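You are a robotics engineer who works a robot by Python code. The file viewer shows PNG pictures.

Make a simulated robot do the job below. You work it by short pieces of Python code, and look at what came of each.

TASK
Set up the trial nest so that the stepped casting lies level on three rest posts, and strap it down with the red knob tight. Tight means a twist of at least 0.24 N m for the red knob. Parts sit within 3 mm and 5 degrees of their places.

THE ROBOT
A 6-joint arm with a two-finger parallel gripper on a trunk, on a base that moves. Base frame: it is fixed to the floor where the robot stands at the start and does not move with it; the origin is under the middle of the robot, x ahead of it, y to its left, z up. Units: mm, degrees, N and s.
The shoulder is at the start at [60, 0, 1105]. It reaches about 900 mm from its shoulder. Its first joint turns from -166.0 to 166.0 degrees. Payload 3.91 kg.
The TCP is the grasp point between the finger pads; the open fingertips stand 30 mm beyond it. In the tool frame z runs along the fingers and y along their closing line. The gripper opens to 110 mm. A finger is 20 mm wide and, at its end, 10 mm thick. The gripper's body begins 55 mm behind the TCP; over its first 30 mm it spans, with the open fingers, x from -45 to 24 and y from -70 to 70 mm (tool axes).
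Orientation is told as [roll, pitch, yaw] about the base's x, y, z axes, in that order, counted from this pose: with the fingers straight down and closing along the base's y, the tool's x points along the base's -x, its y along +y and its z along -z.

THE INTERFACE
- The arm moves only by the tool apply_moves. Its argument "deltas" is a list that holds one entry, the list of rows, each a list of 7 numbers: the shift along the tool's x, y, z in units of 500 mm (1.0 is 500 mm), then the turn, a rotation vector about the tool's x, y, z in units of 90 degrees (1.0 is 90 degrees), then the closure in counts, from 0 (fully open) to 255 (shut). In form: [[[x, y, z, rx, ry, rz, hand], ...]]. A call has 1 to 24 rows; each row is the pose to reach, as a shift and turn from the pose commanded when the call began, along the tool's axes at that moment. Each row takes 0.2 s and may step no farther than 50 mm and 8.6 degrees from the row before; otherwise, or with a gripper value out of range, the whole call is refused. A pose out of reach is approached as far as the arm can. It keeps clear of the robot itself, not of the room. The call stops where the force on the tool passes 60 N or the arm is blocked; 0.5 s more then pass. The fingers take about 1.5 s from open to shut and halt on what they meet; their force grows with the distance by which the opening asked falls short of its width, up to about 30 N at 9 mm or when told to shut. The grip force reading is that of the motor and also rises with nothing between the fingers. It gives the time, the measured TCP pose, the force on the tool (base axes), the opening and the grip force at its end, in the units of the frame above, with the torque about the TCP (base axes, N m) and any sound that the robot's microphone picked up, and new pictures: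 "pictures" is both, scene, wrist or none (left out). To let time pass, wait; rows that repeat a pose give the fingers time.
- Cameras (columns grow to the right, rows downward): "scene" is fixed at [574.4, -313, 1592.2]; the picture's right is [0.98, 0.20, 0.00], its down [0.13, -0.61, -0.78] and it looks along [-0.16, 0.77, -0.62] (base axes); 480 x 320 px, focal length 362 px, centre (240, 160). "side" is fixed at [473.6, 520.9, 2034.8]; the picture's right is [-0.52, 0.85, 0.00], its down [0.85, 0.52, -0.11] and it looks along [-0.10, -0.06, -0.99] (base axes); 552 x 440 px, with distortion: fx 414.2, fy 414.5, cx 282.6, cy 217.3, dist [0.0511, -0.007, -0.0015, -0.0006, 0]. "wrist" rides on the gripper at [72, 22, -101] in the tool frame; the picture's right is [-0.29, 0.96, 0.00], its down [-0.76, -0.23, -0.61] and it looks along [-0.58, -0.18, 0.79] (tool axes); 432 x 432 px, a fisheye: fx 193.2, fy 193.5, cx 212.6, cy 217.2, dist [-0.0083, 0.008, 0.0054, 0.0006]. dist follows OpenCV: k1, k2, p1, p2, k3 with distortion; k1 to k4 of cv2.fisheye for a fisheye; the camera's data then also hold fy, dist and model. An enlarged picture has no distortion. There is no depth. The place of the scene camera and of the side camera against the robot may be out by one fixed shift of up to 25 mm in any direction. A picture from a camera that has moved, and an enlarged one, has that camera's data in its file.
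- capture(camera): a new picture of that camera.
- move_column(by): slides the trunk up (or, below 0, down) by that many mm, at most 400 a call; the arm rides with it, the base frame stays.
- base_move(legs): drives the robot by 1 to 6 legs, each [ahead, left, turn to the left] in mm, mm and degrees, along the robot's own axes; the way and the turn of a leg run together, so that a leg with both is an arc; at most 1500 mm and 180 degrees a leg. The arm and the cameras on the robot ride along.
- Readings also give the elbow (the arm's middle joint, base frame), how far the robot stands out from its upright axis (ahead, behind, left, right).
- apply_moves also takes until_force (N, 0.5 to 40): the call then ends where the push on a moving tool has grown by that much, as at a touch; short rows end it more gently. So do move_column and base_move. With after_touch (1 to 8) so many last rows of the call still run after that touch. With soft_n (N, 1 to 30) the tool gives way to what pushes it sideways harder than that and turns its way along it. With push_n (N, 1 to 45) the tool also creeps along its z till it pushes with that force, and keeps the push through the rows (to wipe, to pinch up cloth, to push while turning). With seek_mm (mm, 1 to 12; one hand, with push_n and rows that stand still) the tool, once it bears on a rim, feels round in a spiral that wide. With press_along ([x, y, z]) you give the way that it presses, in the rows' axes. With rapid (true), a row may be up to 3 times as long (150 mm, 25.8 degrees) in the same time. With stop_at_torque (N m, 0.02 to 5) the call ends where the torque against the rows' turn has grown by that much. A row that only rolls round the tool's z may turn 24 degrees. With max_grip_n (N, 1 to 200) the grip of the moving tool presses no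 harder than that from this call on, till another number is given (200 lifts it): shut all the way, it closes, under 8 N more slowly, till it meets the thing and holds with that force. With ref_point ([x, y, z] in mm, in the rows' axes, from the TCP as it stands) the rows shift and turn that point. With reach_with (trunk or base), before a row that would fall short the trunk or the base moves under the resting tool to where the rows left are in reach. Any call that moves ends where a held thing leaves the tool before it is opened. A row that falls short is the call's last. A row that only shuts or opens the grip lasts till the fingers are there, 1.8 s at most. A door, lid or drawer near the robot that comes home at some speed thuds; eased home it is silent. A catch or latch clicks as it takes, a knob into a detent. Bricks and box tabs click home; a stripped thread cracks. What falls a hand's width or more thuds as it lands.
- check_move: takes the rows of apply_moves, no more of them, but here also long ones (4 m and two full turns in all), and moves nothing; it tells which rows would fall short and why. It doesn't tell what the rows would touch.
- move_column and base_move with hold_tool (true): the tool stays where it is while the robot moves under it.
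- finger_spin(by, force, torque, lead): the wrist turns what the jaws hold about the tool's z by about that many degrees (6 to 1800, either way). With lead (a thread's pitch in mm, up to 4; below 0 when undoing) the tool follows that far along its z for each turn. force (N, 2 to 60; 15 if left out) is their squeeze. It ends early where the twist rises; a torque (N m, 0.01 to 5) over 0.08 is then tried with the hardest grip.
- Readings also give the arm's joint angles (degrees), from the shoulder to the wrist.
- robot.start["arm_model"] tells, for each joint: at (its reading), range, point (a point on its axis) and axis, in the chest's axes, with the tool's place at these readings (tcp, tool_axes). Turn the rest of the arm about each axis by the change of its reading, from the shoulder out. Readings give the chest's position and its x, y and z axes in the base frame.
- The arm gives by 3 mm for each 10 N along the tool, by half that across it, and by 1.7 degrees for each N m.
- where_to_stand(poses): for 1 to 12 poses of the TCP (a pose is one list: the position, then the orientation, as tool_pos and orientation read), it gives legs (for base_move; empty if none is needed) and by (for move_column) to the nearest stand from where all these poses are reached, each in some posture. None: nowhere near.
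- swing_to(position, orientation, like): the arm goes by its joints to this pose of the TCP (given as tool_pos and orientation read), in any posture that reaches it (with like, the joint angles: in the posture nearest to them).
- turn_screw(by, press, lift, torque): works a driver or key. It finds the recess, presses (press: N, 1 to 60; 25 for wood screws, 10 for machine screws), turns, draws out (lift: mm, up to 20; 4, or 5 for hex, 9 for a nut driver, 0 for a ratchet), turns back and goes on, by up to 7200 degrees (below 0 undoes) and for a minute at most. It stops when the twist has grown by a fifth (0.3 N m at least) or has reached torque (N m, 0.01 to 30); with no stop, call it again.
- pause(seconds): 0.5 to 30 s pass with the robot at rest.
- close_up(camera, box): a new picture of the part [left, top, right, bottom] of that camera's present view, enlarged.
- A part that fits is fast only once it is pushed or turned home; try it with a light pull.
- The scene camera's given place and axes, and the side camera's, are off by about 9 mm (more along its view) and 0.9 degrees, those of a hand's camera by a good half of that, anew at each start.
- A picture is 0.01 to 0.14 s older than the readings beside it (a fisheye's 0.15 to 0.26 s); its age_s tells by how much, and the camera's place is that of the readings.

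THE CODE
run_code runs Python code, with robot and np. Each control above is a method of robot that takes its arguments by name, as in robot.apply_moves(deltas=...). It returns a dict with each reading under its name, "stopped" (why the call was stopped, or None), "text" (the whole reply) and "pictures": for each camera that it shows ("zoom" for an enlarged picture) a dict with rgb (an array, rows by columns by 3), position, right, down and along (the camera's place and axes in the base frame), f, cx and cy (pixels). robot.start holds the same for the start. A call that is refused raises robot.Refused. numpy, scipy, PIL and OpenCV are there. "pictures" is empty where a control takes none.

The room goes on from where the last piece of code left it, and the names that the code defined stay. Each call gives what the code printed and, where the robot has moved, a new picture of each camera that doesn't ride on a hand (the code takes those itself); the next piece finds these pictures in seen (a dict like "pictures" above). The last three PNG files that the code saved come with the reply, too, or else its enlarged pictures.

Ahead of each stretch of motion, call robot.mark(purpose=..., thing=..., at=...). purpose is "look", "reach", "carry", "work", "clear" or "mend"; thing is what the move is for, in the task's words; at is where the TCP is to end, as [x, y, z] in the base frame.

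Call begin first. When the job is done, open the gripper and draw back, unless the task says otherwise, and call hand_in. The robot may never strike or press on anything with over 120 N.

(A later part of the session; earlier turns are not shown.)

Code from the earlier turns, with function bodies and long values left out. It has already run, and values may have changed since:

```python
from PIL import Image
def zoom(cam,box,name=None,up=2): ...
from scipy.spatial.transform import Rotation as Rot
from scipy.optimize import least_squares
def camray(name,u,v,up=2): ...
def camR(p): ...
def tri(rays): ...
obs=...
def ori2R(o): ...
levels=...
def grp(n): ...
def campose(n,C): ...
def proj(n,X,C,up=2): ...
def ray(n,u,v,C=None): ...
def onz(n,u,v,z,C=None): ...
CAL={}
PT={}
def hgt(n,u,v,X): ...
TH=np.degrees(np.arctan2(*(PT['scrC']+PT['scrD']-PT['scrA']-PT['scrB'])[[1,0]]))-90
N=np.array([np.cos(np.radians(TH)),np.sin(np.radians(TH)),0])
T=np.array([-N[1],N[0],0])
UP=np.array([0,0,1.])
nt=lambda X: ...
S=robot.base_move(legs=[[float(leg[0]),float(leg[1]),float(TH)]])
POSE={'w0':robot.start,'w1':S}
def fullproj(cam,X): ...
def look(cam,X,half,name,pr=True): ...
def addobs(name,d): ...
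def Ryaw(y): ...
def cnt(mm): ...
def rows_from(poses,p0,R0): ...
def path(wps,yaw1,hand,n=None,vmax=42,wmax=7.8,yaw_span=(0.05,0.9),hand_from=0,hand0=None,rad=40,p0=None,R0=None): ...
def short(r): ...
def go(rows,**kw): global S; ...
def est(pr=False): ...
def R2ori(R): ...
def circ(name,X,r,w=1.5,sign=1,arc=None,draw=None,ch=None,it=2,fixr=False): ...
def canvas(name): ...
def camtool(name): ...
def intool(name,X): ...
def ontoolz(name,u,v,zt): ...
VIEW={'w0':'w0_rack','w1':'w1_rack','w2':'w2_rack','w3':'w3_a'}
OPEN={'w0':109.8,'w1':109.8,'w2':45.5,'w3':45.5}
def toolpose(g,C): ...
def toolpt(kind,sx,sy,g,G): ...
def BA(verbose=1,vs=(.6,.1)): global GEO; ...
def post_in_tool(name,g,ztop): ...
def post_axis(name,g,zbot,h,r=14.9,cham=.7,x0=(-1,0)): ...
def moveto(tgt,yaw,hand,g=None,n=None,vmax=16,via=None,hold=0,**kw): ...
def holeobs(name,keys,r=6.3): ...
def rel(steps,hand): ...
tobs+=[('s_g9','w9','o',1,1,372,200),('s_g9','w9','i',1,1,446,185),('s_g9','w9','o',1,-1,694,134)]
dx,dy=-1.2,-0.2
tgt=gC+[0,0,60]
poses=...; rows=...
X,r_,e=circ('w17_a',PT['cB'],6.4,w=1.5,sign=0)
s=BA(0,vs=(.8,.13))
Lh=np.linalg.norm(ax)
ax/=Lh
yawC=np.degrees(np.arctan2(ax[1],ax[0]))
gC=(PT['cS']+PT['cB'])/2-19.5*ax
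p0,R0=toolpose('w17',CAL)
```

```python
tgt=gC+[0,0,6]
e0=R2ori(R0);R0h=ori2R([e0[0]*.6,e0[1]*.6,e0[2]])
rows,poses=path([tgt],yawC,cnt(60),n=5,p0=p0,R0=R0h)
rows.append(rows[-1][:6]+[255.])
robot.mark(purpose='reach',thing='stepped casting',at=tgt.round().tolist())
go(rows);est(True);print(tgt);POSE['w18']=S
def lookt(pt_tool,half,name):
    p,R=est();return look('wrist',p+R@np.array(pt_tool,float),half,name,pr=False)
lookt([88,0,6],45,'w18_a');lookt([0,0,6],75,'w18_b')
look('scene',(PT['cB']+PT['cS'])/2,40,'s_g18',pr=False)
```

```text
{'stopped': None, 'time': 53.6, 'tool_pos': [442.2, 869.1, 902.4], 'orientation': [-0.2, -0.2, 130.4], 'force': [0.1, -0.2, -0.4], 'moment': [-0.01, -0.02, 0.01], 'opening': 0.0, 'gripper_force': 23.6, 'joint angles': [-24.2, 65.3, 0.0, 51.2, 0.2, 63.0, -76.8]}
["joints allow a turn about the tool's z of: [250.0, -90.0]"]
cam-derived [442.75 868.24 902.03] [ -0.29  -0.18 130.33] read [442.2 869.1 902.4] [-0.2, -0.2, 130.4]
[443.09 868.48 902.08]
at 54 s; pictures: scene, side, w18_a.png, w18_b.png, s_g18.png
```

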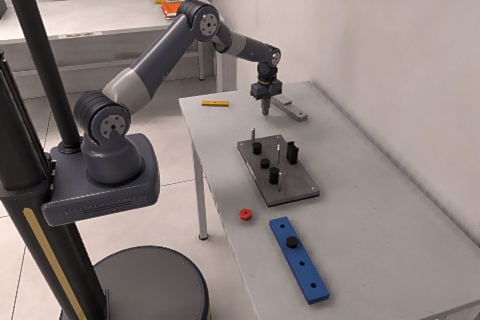

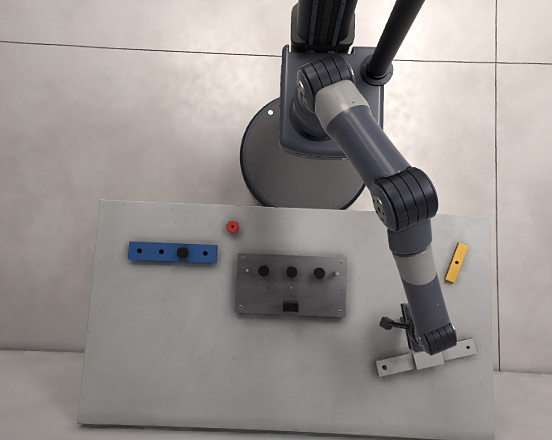

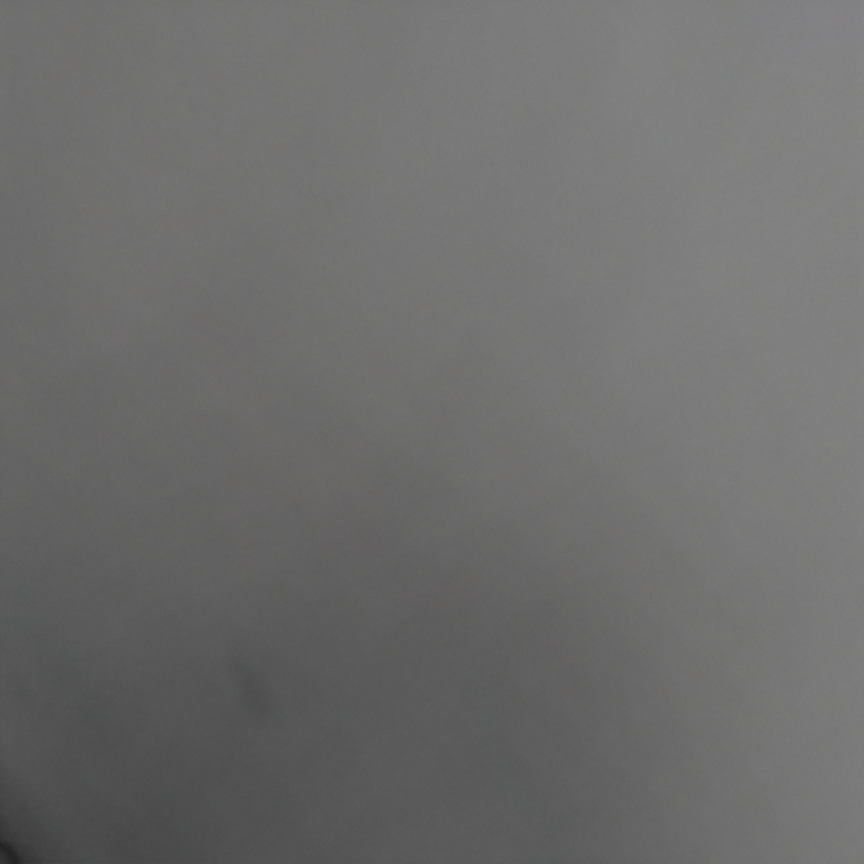

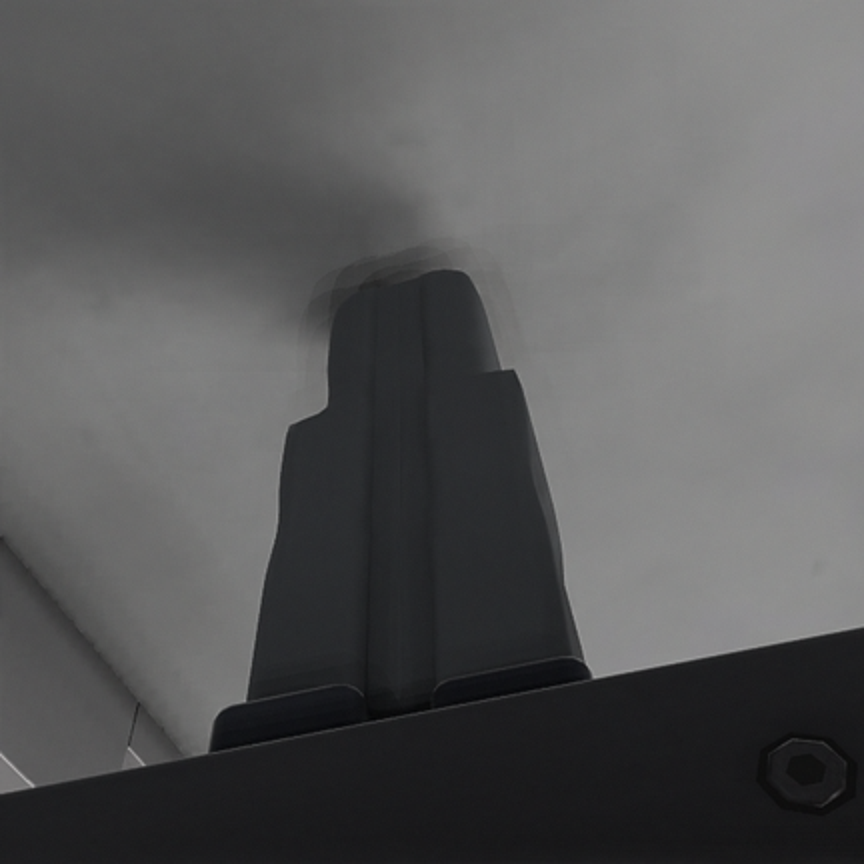

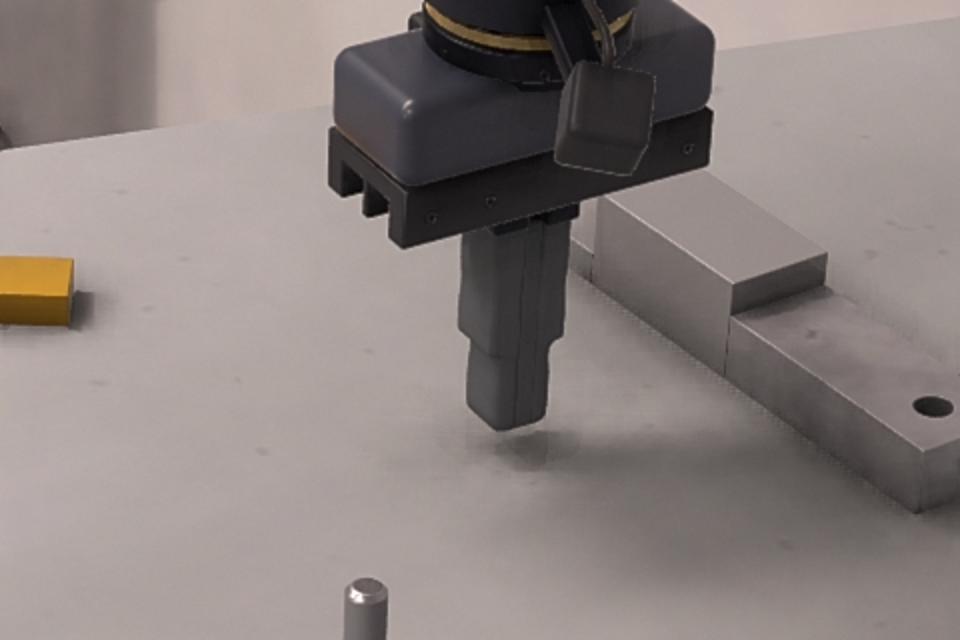

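```python
print(S['text'])
zoom('side',[366,315,486,411],'t_cast2')
zoom('scene',[255,85,321,129],'s_cast3')
r=robot.capture(camera='wrist')
Image.fromarray(r['pictures']['wrist']['rgb']).resize((864,864),Image.BICUBIC).save('w18.png')
```

```text
time: 53.6
tool_pos: [442.2, 869.1, 902.4]
orientation: [-0.2, -0.2, 130.4]
force: [0.1, -0.2, -0.4]
moment: [-0.01, -0.02, 0.01]
opening: 0.0
gripper_force: 23.6
joint angles: [-24.2, 65.3, 0.0, 51.2, 0.2, 63.0, -76.8]
elbow: [270.5, 635.9, 1285.4]
joints allow a turn about the tool's z of: [250.0, -90.0]
trunk travel left (down, up): [-545.0, 45.0]
robot x, y, heading: [31.9, 344.7, 29.6]
stands out: [674.0, 296.0, 300.0, 296.0]
chest position: [31.8, 350.8, 1105.3]
chest axes: [[0.8707, 0.4917, -0.0012], [-0.4917, 0.8707, -0.0011], [0.0005, 0.0015, 1.0]]
at 54 s; pictures: t_cast2.png, s_cast3.png, w18.png
```

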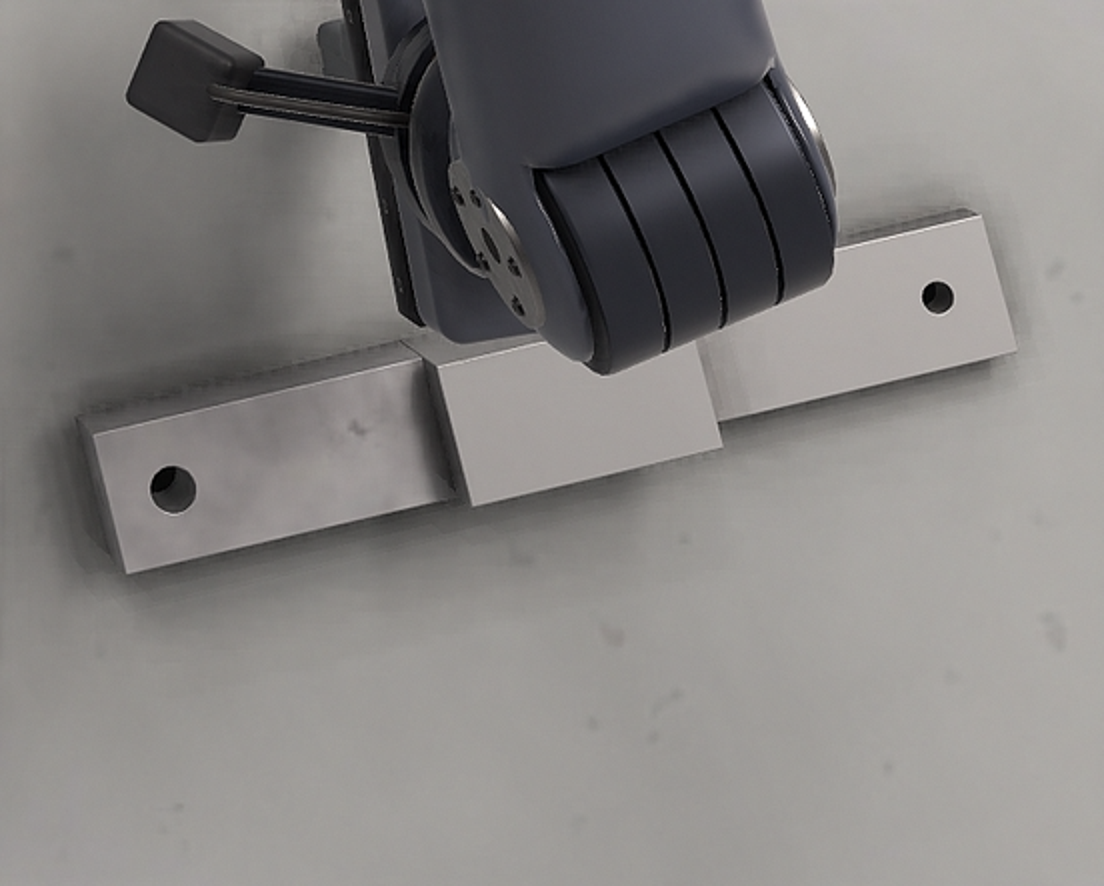

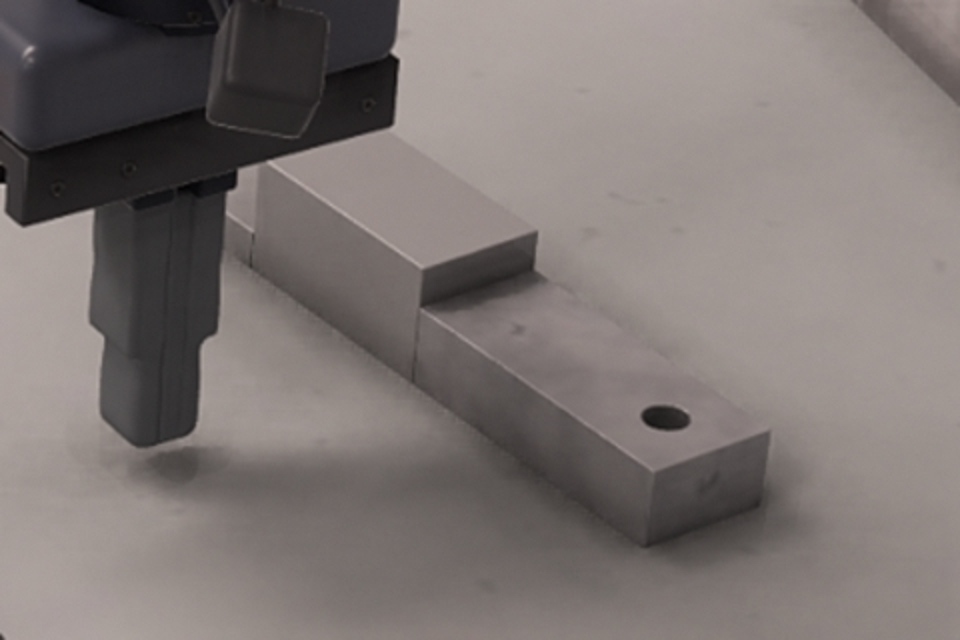

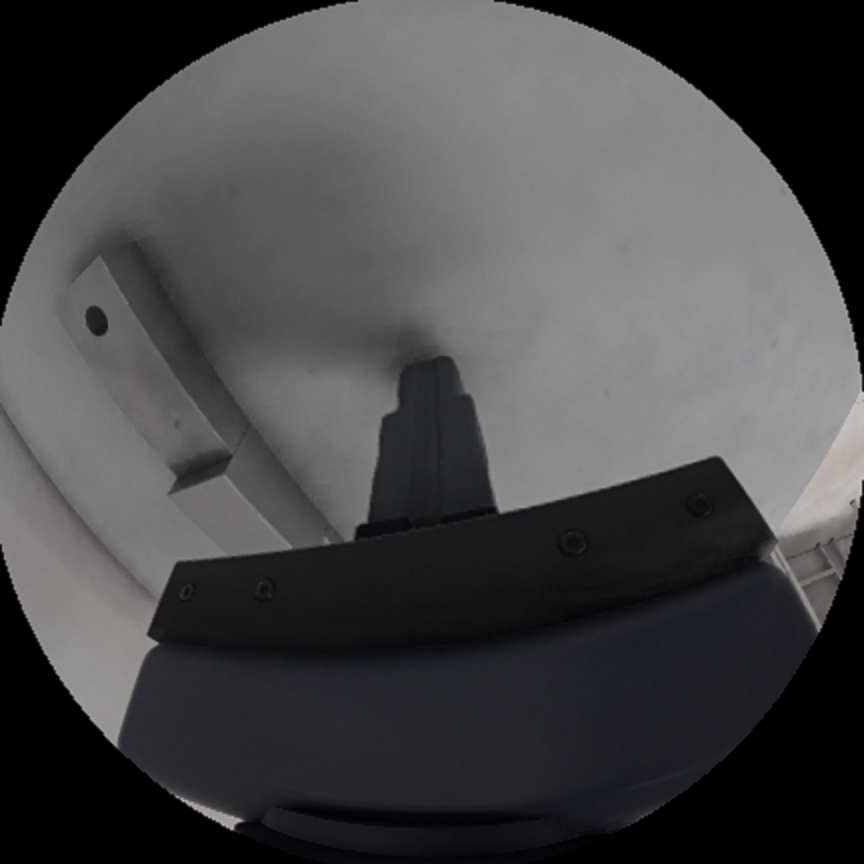

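```python
ZT=PT['cB'][2]-35.2;print('table',ZT,PT['strap'][2]-11.3,PT['h2'][2]-23.3)
def T2(a,b):
    X,e=tri([ray(*a),ray(*b)]);return X,np.round(e,2)
print(T2(('t_cast2',173,489),('s_cast3',666,417)),T2(('t_cast2',94,435),('s_cast3',652,471)),T2(('t_cast2',127,574),('s_cast3',770,431)))
print(T2(('t_cast2',438,366),('s_cast3',422,267)),T2(('t_cast2',472,506),('s_cast3',538,231)),T2(('t_cast2',723,447),('s_cast3',393,130)))
hB=onz('t_cast2',173,489,ZT+23.5);hS=onz('t_cast2',937.5,297,ZT+11)
a_=hS-hB;a_[2]=0;print(hB,hS,np.linalg.norm(a_));a_/=np.linalg.norm(a_);cen=(hB+hS)/2;cen[2]=ZT
print('centre',cen,nt(cen),np.degrees(np.arctan2(a_[1],a_[0])))
# arm model
AM=robot.start['arm_model']
def fk(q,S_=None):
    S_=S_ or S;Rc=np.array(S_['chest axes']).T;pc=np.array(S_['chest position'])
    R=np.eye(3);t=np.zeros(3);pts=[]
    for i in range(7):
        a=np.array(AM['axis'][i]);p=np.array(AM['point'][i]);pts.append(pc+Rc@(R@p+t))
        if np.linalg.norm(a)<.5:continue
        Ri=Rot.from_rotvec(a/np.linalg.norm(a)*np.radians(q[i]-AM['at'][i])).as_matrix()
        t=t+R@(p-Ri@p);R=R@Ri
    return pc+Rc@(R@np.array(AM['tcp'])+t),Rc@R@np.array(AM['tool_axes']).T,pts
def ik(p,R,q0):
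    idx=[0,1,3,4,5,6]
    def f(x):
        q=np.zeros(7);q[idx]=x;P,Q,_=fk(q);return np.r_[P-p,200*Rot.from_matrix(Q@R.T).as_rotvec(),1e-3*(x-np.array(q0)[idx])]
    s=least_squares(f,np.array(q0)[idx]);q=np.zeros(7);q[idx]=s.x;return q,np.linalg.norm(s.fun[:6])
print(fk(S['joint angles'])[0])
def dirv(az):return np.array([np.cos(np.radians(az)),np.sin(np.radians(az)),0])
def Rlean(az,lean):
    """tool leaning by `lean` towards azimuth az (wrist side); camera on the side away from az"""
    r=dirv(az);l=np.radians(lean);z=-(np.sin(l)*r+np.cos(l)*UP);x=-np.cos(l)*r+np.sin(l)*UP
    return np.array([x,np.cross(z,x),z]).T
print(R2ori(Rlean(43,0)),R2ori(Rlean(43,-30)))
az0=np.degrees(np.arctan2(a_[1],a_[0]))-90
def gripA(c,az,roll,beta=30,w=-1.5,h=29.8,lift=0):
    r=dirv(az);piv=c+20*r;th=np.radians(roll);d=np.array([w-20,h])
    tip=piv+r*(d[0]*np.cos(th)+d[1]*np.sin(th))+UP*(-d[0]*np.sin(th)+d[1]*np.cos(th)+lift)
    R=Rlean(az,roll-beta);return tip-30*R[:,2],R
c1_=783*N+500*T+ZT*UP;az1=TH+110
q=S['joint angles']
for nm,(p,R) in [('grip',gripA(cen,az0,0))]+[('mid',gripA((cen+c1_)/2,(az0+az1)/2,0,lift=40))]+[(r_,gripA(c1_,az1,r_)) for r_ in(0,30,60,90)]:
    q,e=ik(p,R,q);print(nm,nt(p),q,round(e,2),'wrist',nt(fk(q)[2][5]))
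```

```text
table 860.8812320762619 860.995260286892 860.8470933897402
(array([576.89, 881.46, 884.47]), array([0.01, 0.01])) (array([575.59, 854.85, 883.89]), array([0.21, 0.21])) (array([604.08, 882.4 , 883.24]), array([0.14, 0.14]))
(array([507.21, 924.71, 896.46]), array([0.03, 0.03])) (array([535.72, 952.1 , 895.9 ]), array([0., 0.])) (array([ 487.31, 1006.44,  892.57]), array([2.86, 2.86]))
[576.89 881.48 884.38] [ 415.04 1047.58  871.88] 231.90871464307776
centre [495.97 964.53 860.88] [900.15 605.   860.88] 134.25739843476038
[443.38 869.09 902.2 ]
[ 0.  0. 43.] [ -0. -30.  43.]
grip [884.24 600.63 916.66] [-27.48  65.53   0.    53.34 -11.87  32.23  21.11] 0.0 wrist [ 785.41  573.47 1094.2 ]
mid [834.   537.84 956.66] [-15.71  55.29   0.    66.48  33.2   41.43 -68.41] 0.0 wrist [ 787.    446.81 1134.23]
0 [788.64 484.5  916.66] [  -9.06   62.23    0.     60.45   32.36   66.88 -115.89] 0.0 wrist [ 823.72  388.23 1094.22]
30 [777.43 515.3  927.44] [-22.66  57.33   0.    62.67   0.01  59.93 -86.77] 0.0 wrist [ 777.43  515.35 1132.44]
60 [765.88 547.04 920.38] [-36.    63.91   0.    56.05 -30.27  71.95 -60.78] 0.0 wrist [ 730.81  643.39 1097.89]
90 [757.08 571.21 897.38] [-44.87  79.91   0.    40.94 -51.6   93.58 -50.9 ] 0.0 wrist [696.35 738.05 999.84]
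at 54 s; pictures: none, as the robot has not moved
```

```python
def prof(t,a=.25):
    t=np.clip(t,0,1);v=1/(1-a)
    return np.where(t<a,v*t*t/(2*a),np.where(t>1-a,1-v*(1-t)**2/(2*a),v*(t-a/2)))
def gpath(wps,Rfun,hand,n,span=(0,1),rad=40,p0=None,R0=None):
    """positions as in path(); orientation Rfun(w), w in 0..1; the start's tilt error is faded out"""
    _,poses=path(wps,R2ori(R0)[2],hand,n=n,rad=rad,p0=p0,R0=R0)
    t=np.arange(1,n+1)/n;w=prof((t-span[0])/(span[1]-span[0]),.15)
    E=Rot.from_matrix(R0@Rfun(0).T).as_rotvec()
    poses=[(p,Rot.from_rotvec(E*(1-wi)).as_matrix()@Rfun(wi),h) for (p,_,h),wi in zip(poses,w)]
    return rows_from(poses,p0,R0),poses
def audit(poses,p0,R0,show=True):
    q=S['joint angles'];pp,Rp=p0,R0;mx=0;mr=0
    for p,R,_ in poses:
        q,e=ik(p,R,q);mx=max(mx,np.linalg.norm(p-pp));mr=max(mr,np.degrees(Rot.from_matrix(Rp.T@R).magnitude()));pp,Rp=p,R
        if show:print(nt(p).round(),q.round(),round(e,1))
    print('max step',mx,mr)
p0,R0=est()
pg,Rg=gripA(cen,az0,0);pre=pg+38*UP
y0=R2ori(R0)[2]
rows,poses=gpath([np.r_[p0[:2],970],pre],lambda w:Rlean(y0+(az0-y0)*w,-30*w),cnt(92),14,span=(0.05,1),p0=p0,R0=R0,rad=45)
audit(poses,p0,R0);print(robot.check_move(deltas=[rows])['text'])
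```

```text
[807. 547. 904.] [-24.  65.   0.  51.   0.  63. -77.] 0.0
[807. 547. 910.] [-24.  64.   0.  52.   1.  63. -74.] 0.0
[807. 547. 920.] [-23.  63.   0.  53.   4.  63. -69.] 0.0
[807. 547. 933.] [-22.  61.   0.  54.   6.  62. -64.] 0.0
[810. 549. 946.] [-22.  59.   0.  56.   8.  60. -58.] 0.0
[816. 553. 957.] [-22.  58.   0.  56.  10.  58. -51.] 0.0
[826. 560. 963.] [-22.  58.   0.  55.  11.  56. -44.] 0.0
[837. 568. 964.] [-22.  58.   0.  55.  11.  52. -36.] 0.0
[848. 576. 962.] [-23.  59.   0.  55.  10.  49. -28.] 0.0
[859. 583. 960.] [-24.  60.   0.  54.   7.  45. -18.] 0.0
[870. 591. 957.] [-25.  61.   0.  54.   3.  41.  -7.] 0.0
[878. 596. 956.] [-26.  61.   0.  53.  -3.  38.   5.] 0.0
[883. 600. 955.] [-27.  62.   0.  53.  -9.  36.  16.] 0.0
[884. 601. 955.] [-27.  62.   0.  53. -11.  36.  20.] 0.0
max step 13.602606165359305 8.058002973724177
every row is in reach
at 54 s; pictures: scene, side
```

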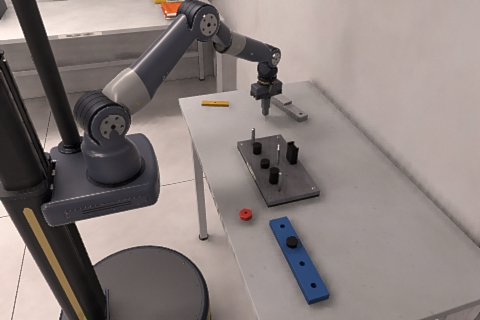

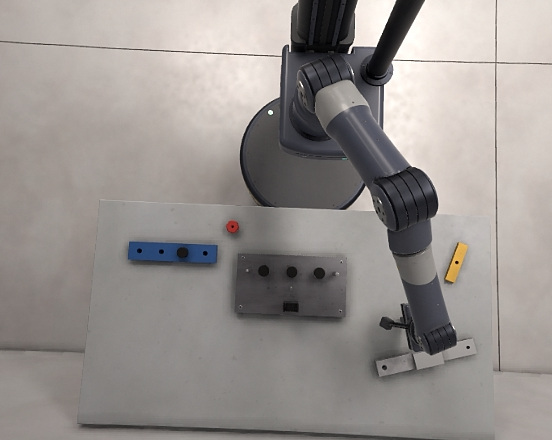

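```python
robot.mark(purpose='mend',thing='stepped casting, lying upside down',at=pre.round().tolist())
go(rows);est(True);print(pre);POSE['w19']=S;VIEW['w19']='w19_a'
look('wrist',cen+[0,0,30],95,'w19_a',pr=False)
look('scene',cen+[0,0,30],45,'s_g19',pr=False)
```

```text
{'stopped': None, 'time': 56.9, 'tool_pos': [484.2, 956.2, 954.3], 'orientation': [-0.3, -29.9, 44.1], 'force': [0.2, 0.2, -0.3], 'moment': [-0.03, -0.01, -0.02], 'opening': 91.7, 'gripper_force': 0.1, 'joint angles': [-27.6, 62.5, 0.0, 52.2, -11.1, 36.7, 20.1]}
["joints allow a turn about the tool's z of: [150.0, -190.0]"]
cam-derived [484.41 955.33 954.17] [ -0.25 -29.81  44.24] read [484.2 956.2 954.3] [-0.3, -29.9, 44.1]
[484.15 953.02 954.66]
at 57 s; pictures: scene, side, w19_a.png, s_g19.png
```

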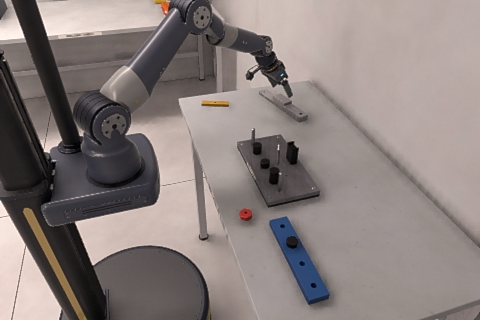

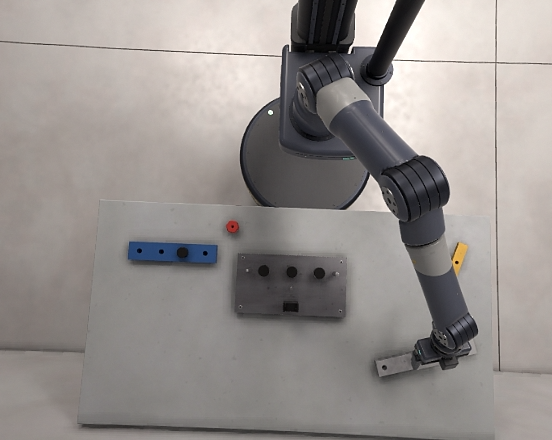

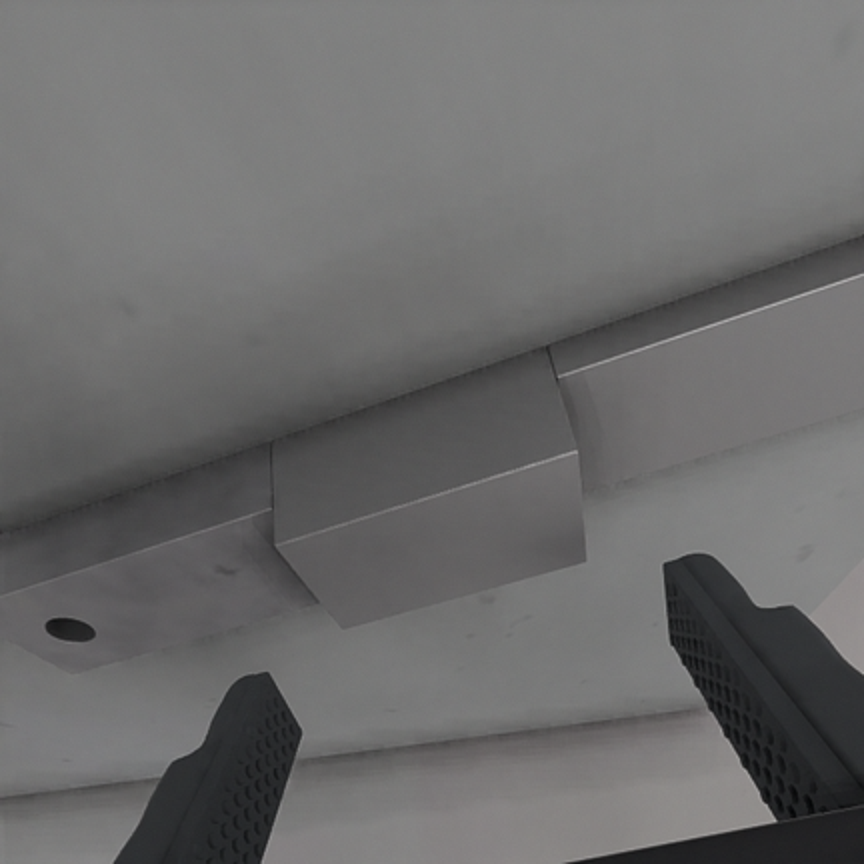

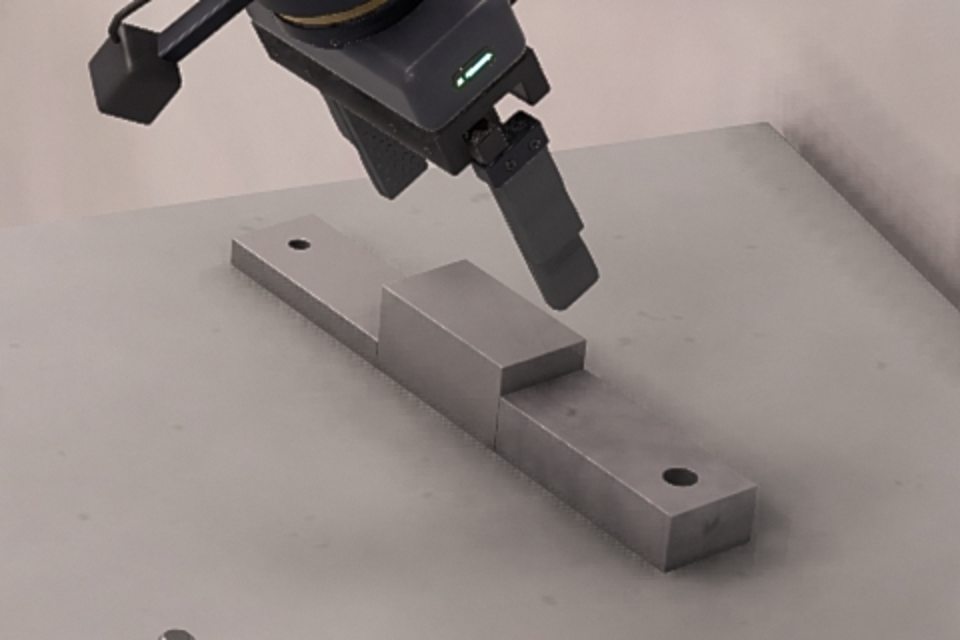

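```python
OPEN['w19']=91.7
for k,o in {'u1':[('t_cast2',438,366),('s_g19',503,367),('w19_a',276,545)],'u2':[('t_cast2',472,506),('s_g19',586,340),('w19_a',343,629)],
 'u3':[('s_g19',383,287),('w19_a',578,451)],'u4':[('t_cast2',723,447),('s_g19',465,259),('w19_a',587,561)],
 'uB':[('t_cast2',173,489),('s_g19',680,477),('w19_a',70.5,630)],'uS':[('t_cast2',937.5,297),('s_g19',299,244)],
 'u5':[('s_g19',495,450),('w19_a',272,441)],'u6':[('s_g19',376,361),('w19_a',549,346)],'u7':[('s_g19',501,396),('w19_a',272,509)],'u8':[('s_g19',377,342),('w19_a',558,377)]}.items(): obs[k]=o
levels+=[['u1','u2','u3','u4'],['u5','u6'],['uB','u7'],['uS','u8']]
tobs+=[('s_g19','w19','f',1,1,388,199),('s_g19','w19','f',-1,1,428,166),('w19_a','w19','f',1,-1,269,672),('w19_a','w19','f',-1,-1,302,733),('w19_a','w19','f',1,1,663,563)]
s=BA(0,vs=(.8,.13));print(CAL['w'],CAL['w19'],s.cost)
for k in ['u1','u2','u3','u4','u5','u6','u7','u8','uB','uS']:print(k,PT[k])
top=np.mean([PT['u%d'%i] for i in(1,2,3,4)],0);a_=PT['uS']-PT['uB'];a_[2]=0;a_/=np.linalg.norm(a_);az0=np.degrees(np.arctan2(a_[1],a_[0]))-90
print(top,az0,np.linalg.norm(PT['u1']-PT['u3']),np.linalg.norm(PT['u1']-PT['u2']))
cen=top-35.2*UP
p0,R0=toolpose('w19',CAL);pg,Rg=gripA(cen,az0,0);print(p0,R2ori(R0),pg,pg-p0)
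```

```text
[-3.7  -0.98  6.05 -0.36  0.26 -0.09] [-0.32  0.08 -0.25 -0.02  0.03  0.  ] 100.54299582628015
u1 [507.63 925.09 896.64]
u2 [535.85 952.3  896.62]
u3 [456.57 977.27 896.58]
u4 [ 484.57 1004.93  896.63]
u5 [507.64 924.52 862.36]
u6 [455.78 978.22 862.44]
u7 [508.23 924.47 884.96]
u8 [455.97 977.71 872.62]
uB [577.04 881.71 884.95]
uS [ 415.09 1047.9   872.66]
[496.15 964.9  896.62] 44.259560975621866 73.00141862861597 39.19917551689765
[484.05 955.4  953.84] [ -0.25 -29.77  44.24] [484.34 953.38 917.2 ] [  0.28  -2.02 -36.64]
at 57 s; pictures: none, as the robot has not moved
```

```python
pg,Rg=gripA(cen,az0,0,h=28.8)
d=R0.T@(pg-p0+np.array([0,.6,0]))
robot.mark(purpose='mend',thing='stepped casting, grip on its middle step',at=pg.round().tolist())
go(rel([d*f for f in(.12,.3,.5,.7,.85,.95,1)],cnt(92)),until_force=4)
est(True);print(pg);POSE['w20']=S;VIEW['w20']='w20_a'
look('wrist',cen+[0,0,30],95,'w20_a')
look('scene',cen+[0,0,30],28,'s_g20',pr=False)
```

```text
{'stopped': None, 'time': 59.0, 'tool_pos': [485.5, 951.4, 916.2], 'orientation': [-0.3, -29.9, 44.2], 'force': [-0.6, -0.2, -0.1], 'moment': [-0.01, 0.0, -0.05], 'opening': 91.7, 'gripper_force': 0.0, 'joint angles': [-27.4, 65.6, 0.0, 53.1, -12.0, 32.7, 21.1]}
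["joints allow a turn about the tool's z of: [150.0, -190.0]"]
cam-derived [484.74 952.96 914.92] [ -0.31 -29.73  44.21] read [485.5 951.4 916.2] [-0.3, -29.9, 44.2]
[484.34 953.38 916.2 ]
w20_a {'c8': [472, 56], 'u1': [214, 492], 'u2': [293, 562], 'u3': [604, 389], 'u4': [602, 488], 'u5': [205, 348], 'u6': [564, 240], 'u7': [208, 441], 'u8': [574, 281]}
at 59 s; pictures: scene, side, w20_a.png, s_g20.png
```

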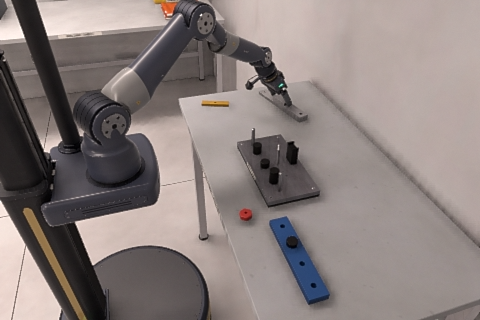

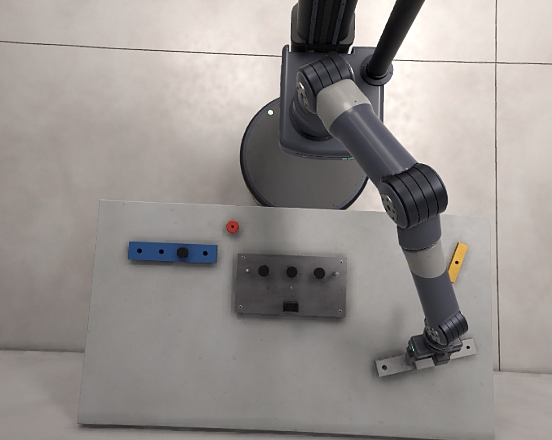

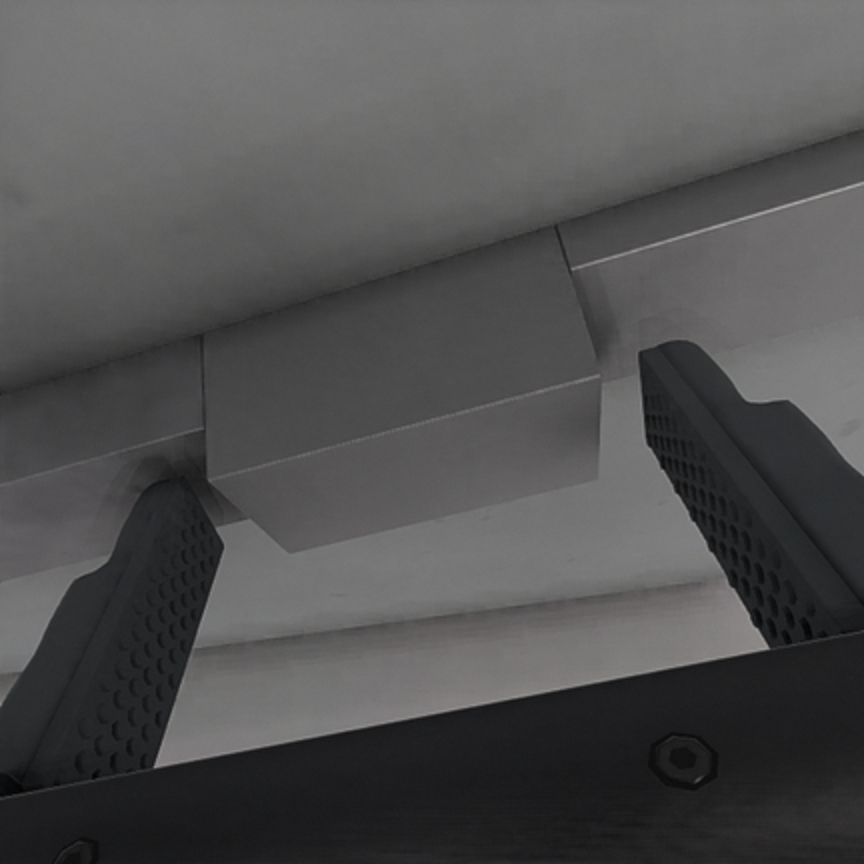

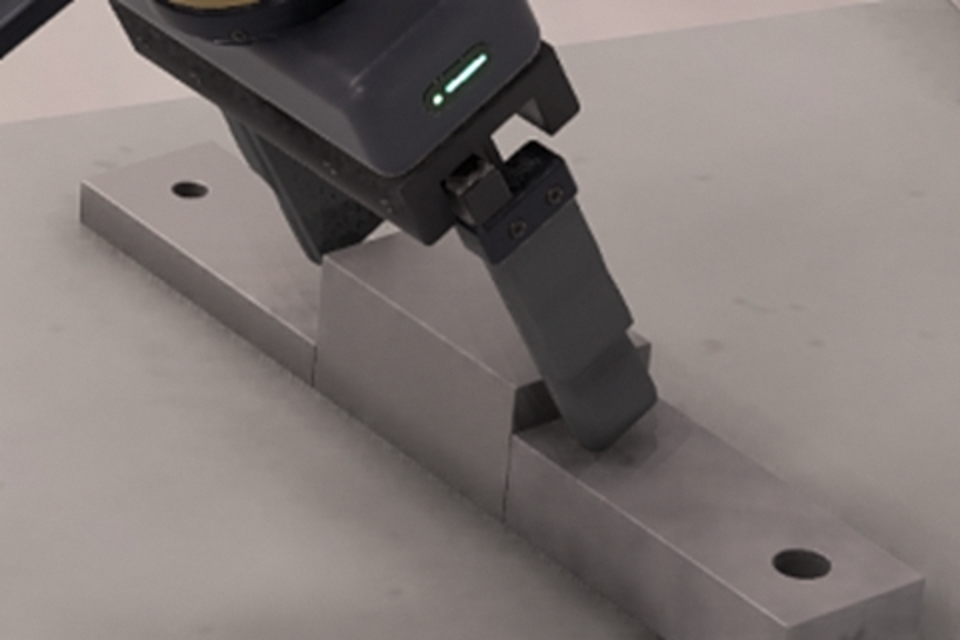

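```python
addobs('w20_a',{'u1':(209,479),'u2':(289,552),'u3':(601,375),'u4':(599,479),'u5':(201,334),'u6':(556,226),'u7':(204,429),'u8':(571,269)})
OPEN['w20']=91.7
s=BA(0,vs=(.8,.13));print(CAL['w'],CAL['w20'],s.cost)
top=np.mean([PT['u%d'%i] for i in(1,2,3,4)],0);cen=top-35.2*UP
tp,tR=toolpose('w20',CAL)
for sx in(1,-1):
    for sy in(1,-1):
        X=tp+tR@np.array([sx*9.6,sy*46,29.4])-cen;print(sx,sy,'w',X@dirv(az0),'a',X@dirv(az0+90),'h',X[2])
print('wing h',PT['u7'][2]-cen[2])
```

```text
[-3.69 -1.24  6.6  -0.34  0.26 -0.1 ] [ 0.51  0.3   1.53  0.05 -0.08  0.02] 109.4121473505008
1 1 w -9.157547211943044 a 45.35170547652151 h 25.448065172572342
1 -1 w -9.44855241748708 a -46.64667578119519 h 25.90975980125802
-1 1 w 7.49995660994855 a 45.34693276555804 h 34.99623482151014
-1 -1 w 7.208951404404556 a -46.65144849215871 h 35.45792945019582
wing h 23.5501263879994
at 59 s; pictures: none, as the robot has not moved
```

```python
d=tR.T@np.array([0,0,-1.6])
go(rel([d,d],cnt(91.7))+rel([d],255),max_grip_n=7)
est(True)
look('scene',cen+[0,0,30],28,'s_g21',pr=False)
```

```text
{'stopped': None, 'time': 61.3, 'tool_pos': [484.4, 953.4, 914.6], 'orientation': [-0.3, -29.7, 44.2], 'force': [-1.4, 1.4, 3.4], 'moment': [-0.09, -0.05, 0.02], 'opening': 74.1, 'gripper_force': 4.5, 'joint angles': [-27.5, 65.9, 0.0, 52.6, -11.9, 33.0, 21.1]}
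['mean force: [0.2, -0.47, 2.98]', "joints allow a turn about the tool's z of: [150.0, -190.0]"]
cam-derived [484.3  953.94 915.05] [ -0.27 -29.65  44.26] read [484.4 953.4 914.6] [-0.3, -29.7, 44.2]
at 61 s; pictures: scene, side, s_g21.png
```

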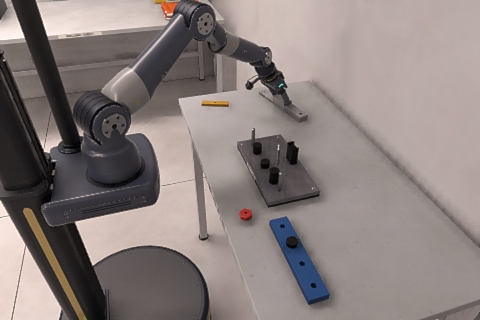

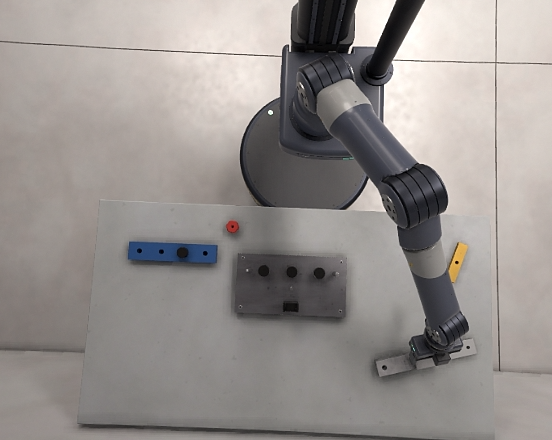

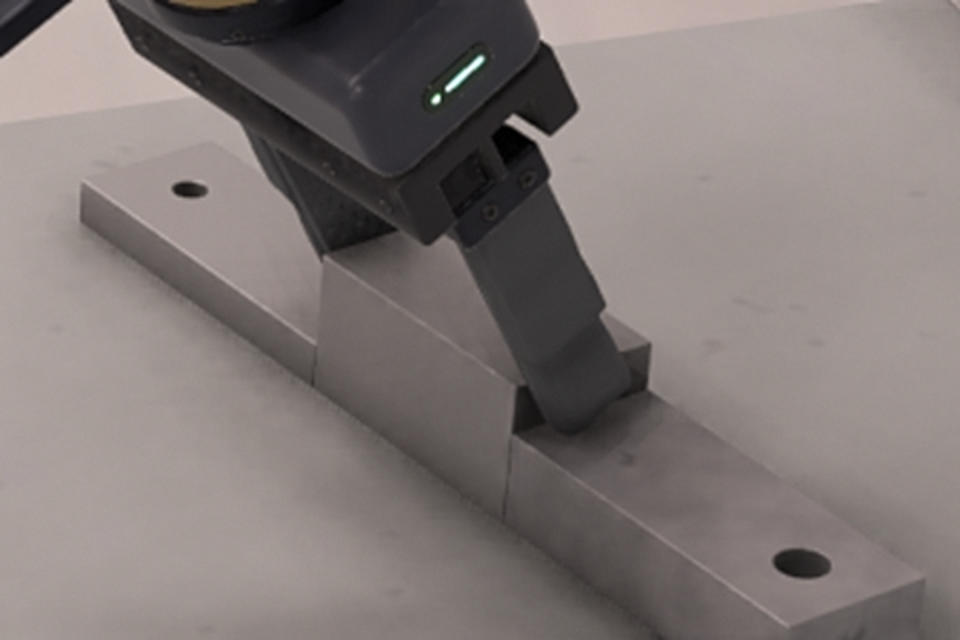

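```python
p0,R0=est()
up=R0.T@UP
robot.mark(purpose='mend',thing='stepped casting, lift to a free spot',at=(p0+[0,0,18]).round().tolist())
go(rel([up*0.3,up*0.3,up*0.3,up*2,up*6,up*12,up*18],255),max_grip_n=200)
est(True);POSE['w22']=S
look('scene',cen+[0,0,45],40,'s_g22',pr=False)
look('wrist',cen+[0,0,48],95,'w22_a',pr=False)
```

```text
{'stopped': None, 'time': 63.3, 'tool_pos': [483.9, 952.4, 930.4], 'orientation': [0.0, -29.5, 44.1], 'force': [-0.5, 0.4, -6.3], 'moment': [0.02, 0.14, -0.02], 'opening': 73.8, 'gripper_force': 29.8, 'joint angles': [-27.4, 64.2, 0.0, 53.1, -11.0, 34.3, 20.2]}
["joints allow a turn about the tool's z of: [150.0, -190.0]"]
cam-derived [483.72 952.78 930.59] [  0.02 -29.46  44.11] read [483.9 952.4 930.4] [0.0, -29.5, 44.1]
at 63 s; pictures: scene, side, s_g22.png, w22_a.png
```

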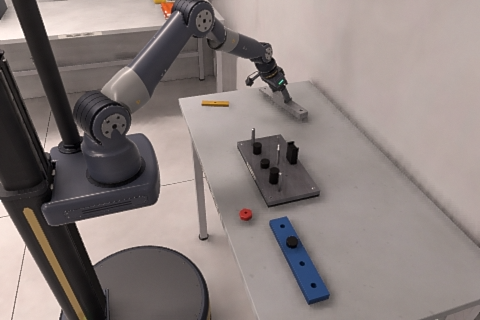

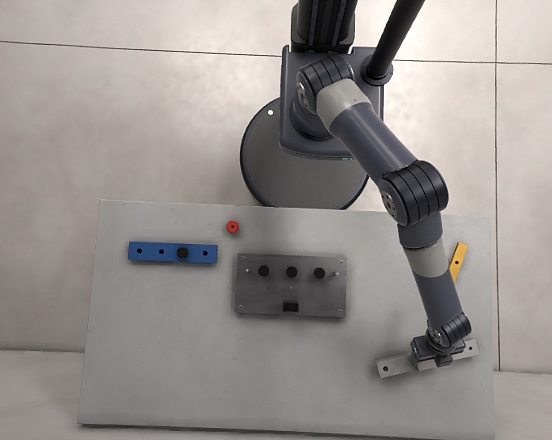

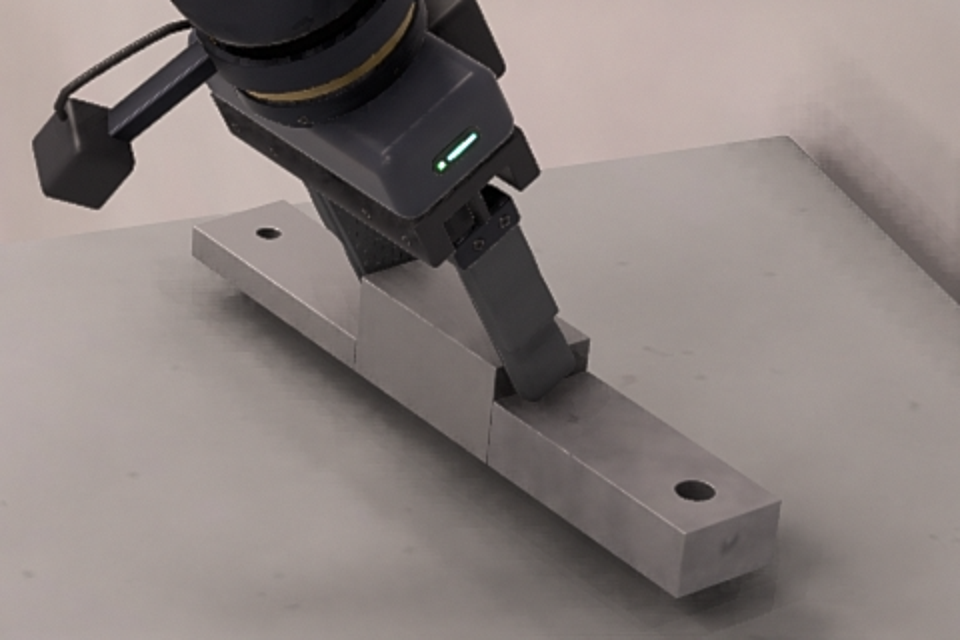

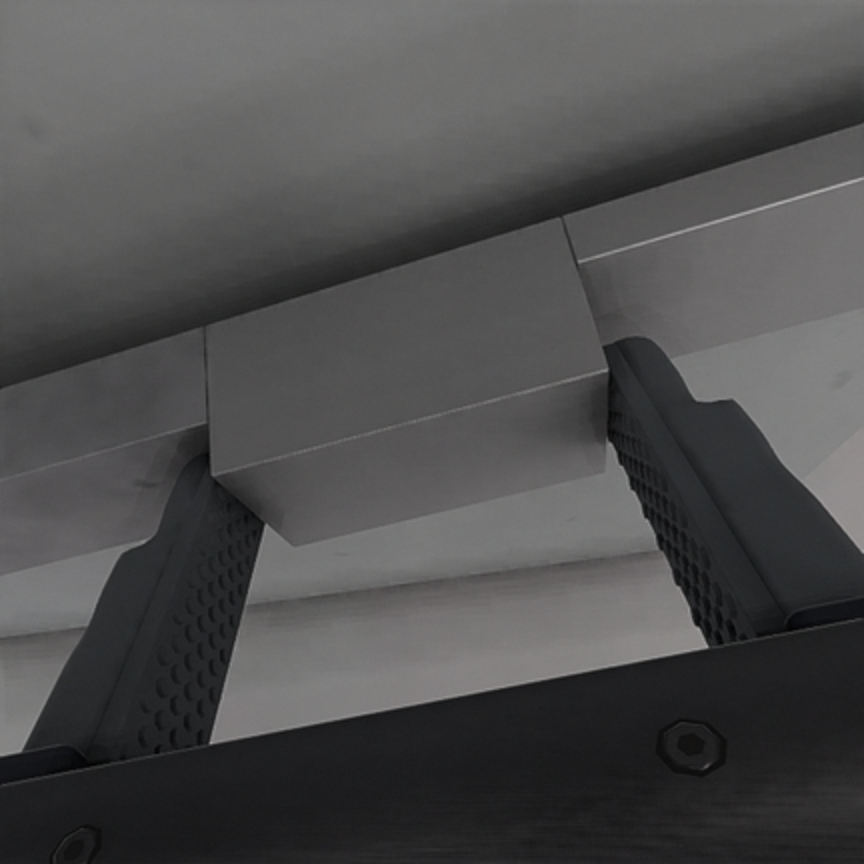

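```python
def castpose(c,az,roll,lift=0):
    """casting frame (x=w, y=a, z=h; origin mid flat face), upside down at c, rolled towards az about its table edges"""
    r=dirv(az);a=dirv(az+90);R0_=np.array([r,a,UP]).T
    Rr=Rot.from_rotvec(a*np.radians(roll)).as_matrix()@R0_
    if roll<=90: o=c+20*r-Rr@np.array([20,0,0])
    else: o=c+55*r-Rr@np.array([20,0,35.])
    return o+lift*UP,Rr
MODEL={'u1':(-19.75,-36.7,34.8),'u2':(19.75,-36.7,34.8),'u3':(-19.75,36.7,34.8),'u4':(19.75,36.7,34.8),'u5':(-19.75,-37,.3),'u6':(-19.75,37,.3),'u7':(-19.75,-37,23),'u8':(-19.75,37,10.8)}
def pnp(lst,o,R,model=MODEL):
    def f(x):
        Rr=Rot.from_rotvec(x[3:]).as_matrix()@R
        return np.concatenate([proj(n,o+x[:3]+Rr@np.array(model[k] if isinstance(k,str) else k,float),CAL)-[u,v] for n,k,u,v in lst])
    s=least_squares(f,np.zeros(6),x_scale=[1,1,1,.01,.01,.01]);print('pnp rms',np.sqrt(np.mean(s.fun**2)).round(2))
    return o+s.x[:3],Rot.from_rotvec(s.x[3:]).as_matrix()@R
VIEW['w22']='w22_a'
o,R=castpose(cen,az0,0,16)
o,R=pnp([('w22_a',k,*uv) for k,uv in {'u1':(213,475),'u2':(296,546),'u3':(608,369),'u4':(605,472),'u5':(205,326),'u6':(562,216),'u7':(208,424),'u8':(578,263)}.items()],o,R)
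tp,tR=toolpose('w22',CAL);VIEW.pop('w22')
INH=(tR.T@(o-tp),tR.T@R);print(o-cen,Rot.from_matrix(R).as_euler('xyz',degrees=True),INH[0])
def tool_for(o,R,inh):
    Rt=R@inh[1].T;return o-Rt@inh[0],Rt
p0,R0=est()
n=20;poses=[];t=np.arange(1,n+1)/n;w=prof(t,.2)
for ti,wi in zip(t,w):
    lift=16+16*np.sin(np.pi*min(wi*1.25,1)*.5)-22*prof((wi-.65)/.35,.4)
    o_,R_=castpose(cen+(c1_-cen)*wi,az0+(az1-az0)*wi,40*prof((wi-.3)/.7,.2),lift)
    poses.append(tool_for(o_,R_,INH)+(255,))
    if round(ti*n)%2==0:print(round(float(lift)),nt(o_+R_@[0,135,0]).round(),nt(o_+R_@[0,-135,0]).round())
rows=rows_from(poses,p0,R0);audit(poses,p0,R0,False);print(robot.check_move(deltas=[rows])['text'])
```

```text
pnp rms 1.42
[-1.31 -0.49 16.01] [ 0.34  0.69 44.56] [12.71  0.36 54.71]
17 [854. 730. 878.] [939. 474. 878.]
20 [824. 712. 881.] [947. 472. 881.]
24 [786. 684. 884.] [956. 474. 884.]
27 [752. 651. 888.] [961. 480. 888.]
29 [722. 615. 893.] [962. 491. 893.]
31 [697. 576. 898.] [957. 504. 898.]
28 [678. 537. 898.] [947. 520. 898.]
16 [663. 498. 888.] [931. 536. 888.]
10 [656. 468. 884.] [914. 547. 884.]
10 [655. 458. 884.] [908. 551. 884.]
max step 11.845180254885388 7.408533440954249
every row is in reach
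at 63 s; pictures: scene, side
```

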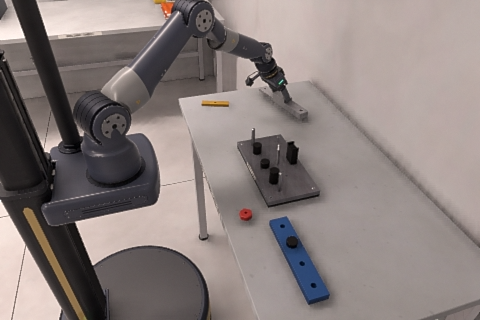

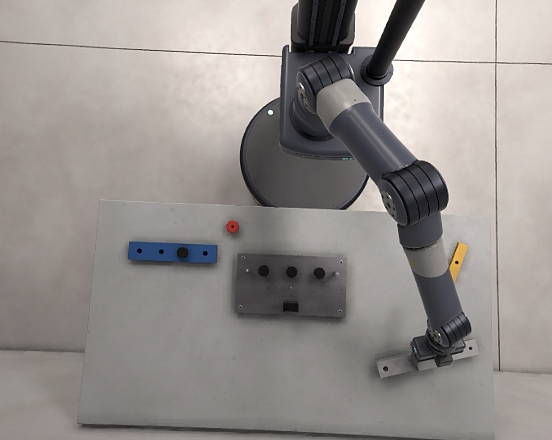

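```python
robot.mark(purpose='mend',thing='stepped casting, carry to a free spot and roll',at=poses[-1][0].round().tolist())
go(rows);est(True);print(poses[-1][0],R2ori(poses[-1][1]));POSE['w23']=S
o,R=castpose(c1_,az1,40,10)
look('wrist',o+R@[0,0,30],95,'w23_a',pr=False)
look('scene',o+R@[0,0,30],55,'s_g23',pr=False)
```

```text
{'stopped': None, 'time': 67.7, 'tool_pos': [424.9, 833.0, 936.6], 'orientation': [-0.9, 10.1, 138.4], 'force': [-0.3, 0.4, -6.9], 'moment': [0.01, 0.14, 0.01], 'opening': 73.8, 'gripper_force': 29.0, 'joint angles': [-27.2, 56.9, 0.0, 62.2, -11.4, 61.9, -76.2]}
["joints allow a turn about the tool's z of: [250.0, -90.0]"]
cam-derived [423.77 833.26 936.38] [ -0.9   10.09 138.34] read [424.9 833.  936.6] [-0.9, 10.1, 138.4]
[424.05 833.42 935.47] [ -0.54   9.85 138.65]
at 68 s; pictures: scene, side, w23_a.png, s_g23.png
```

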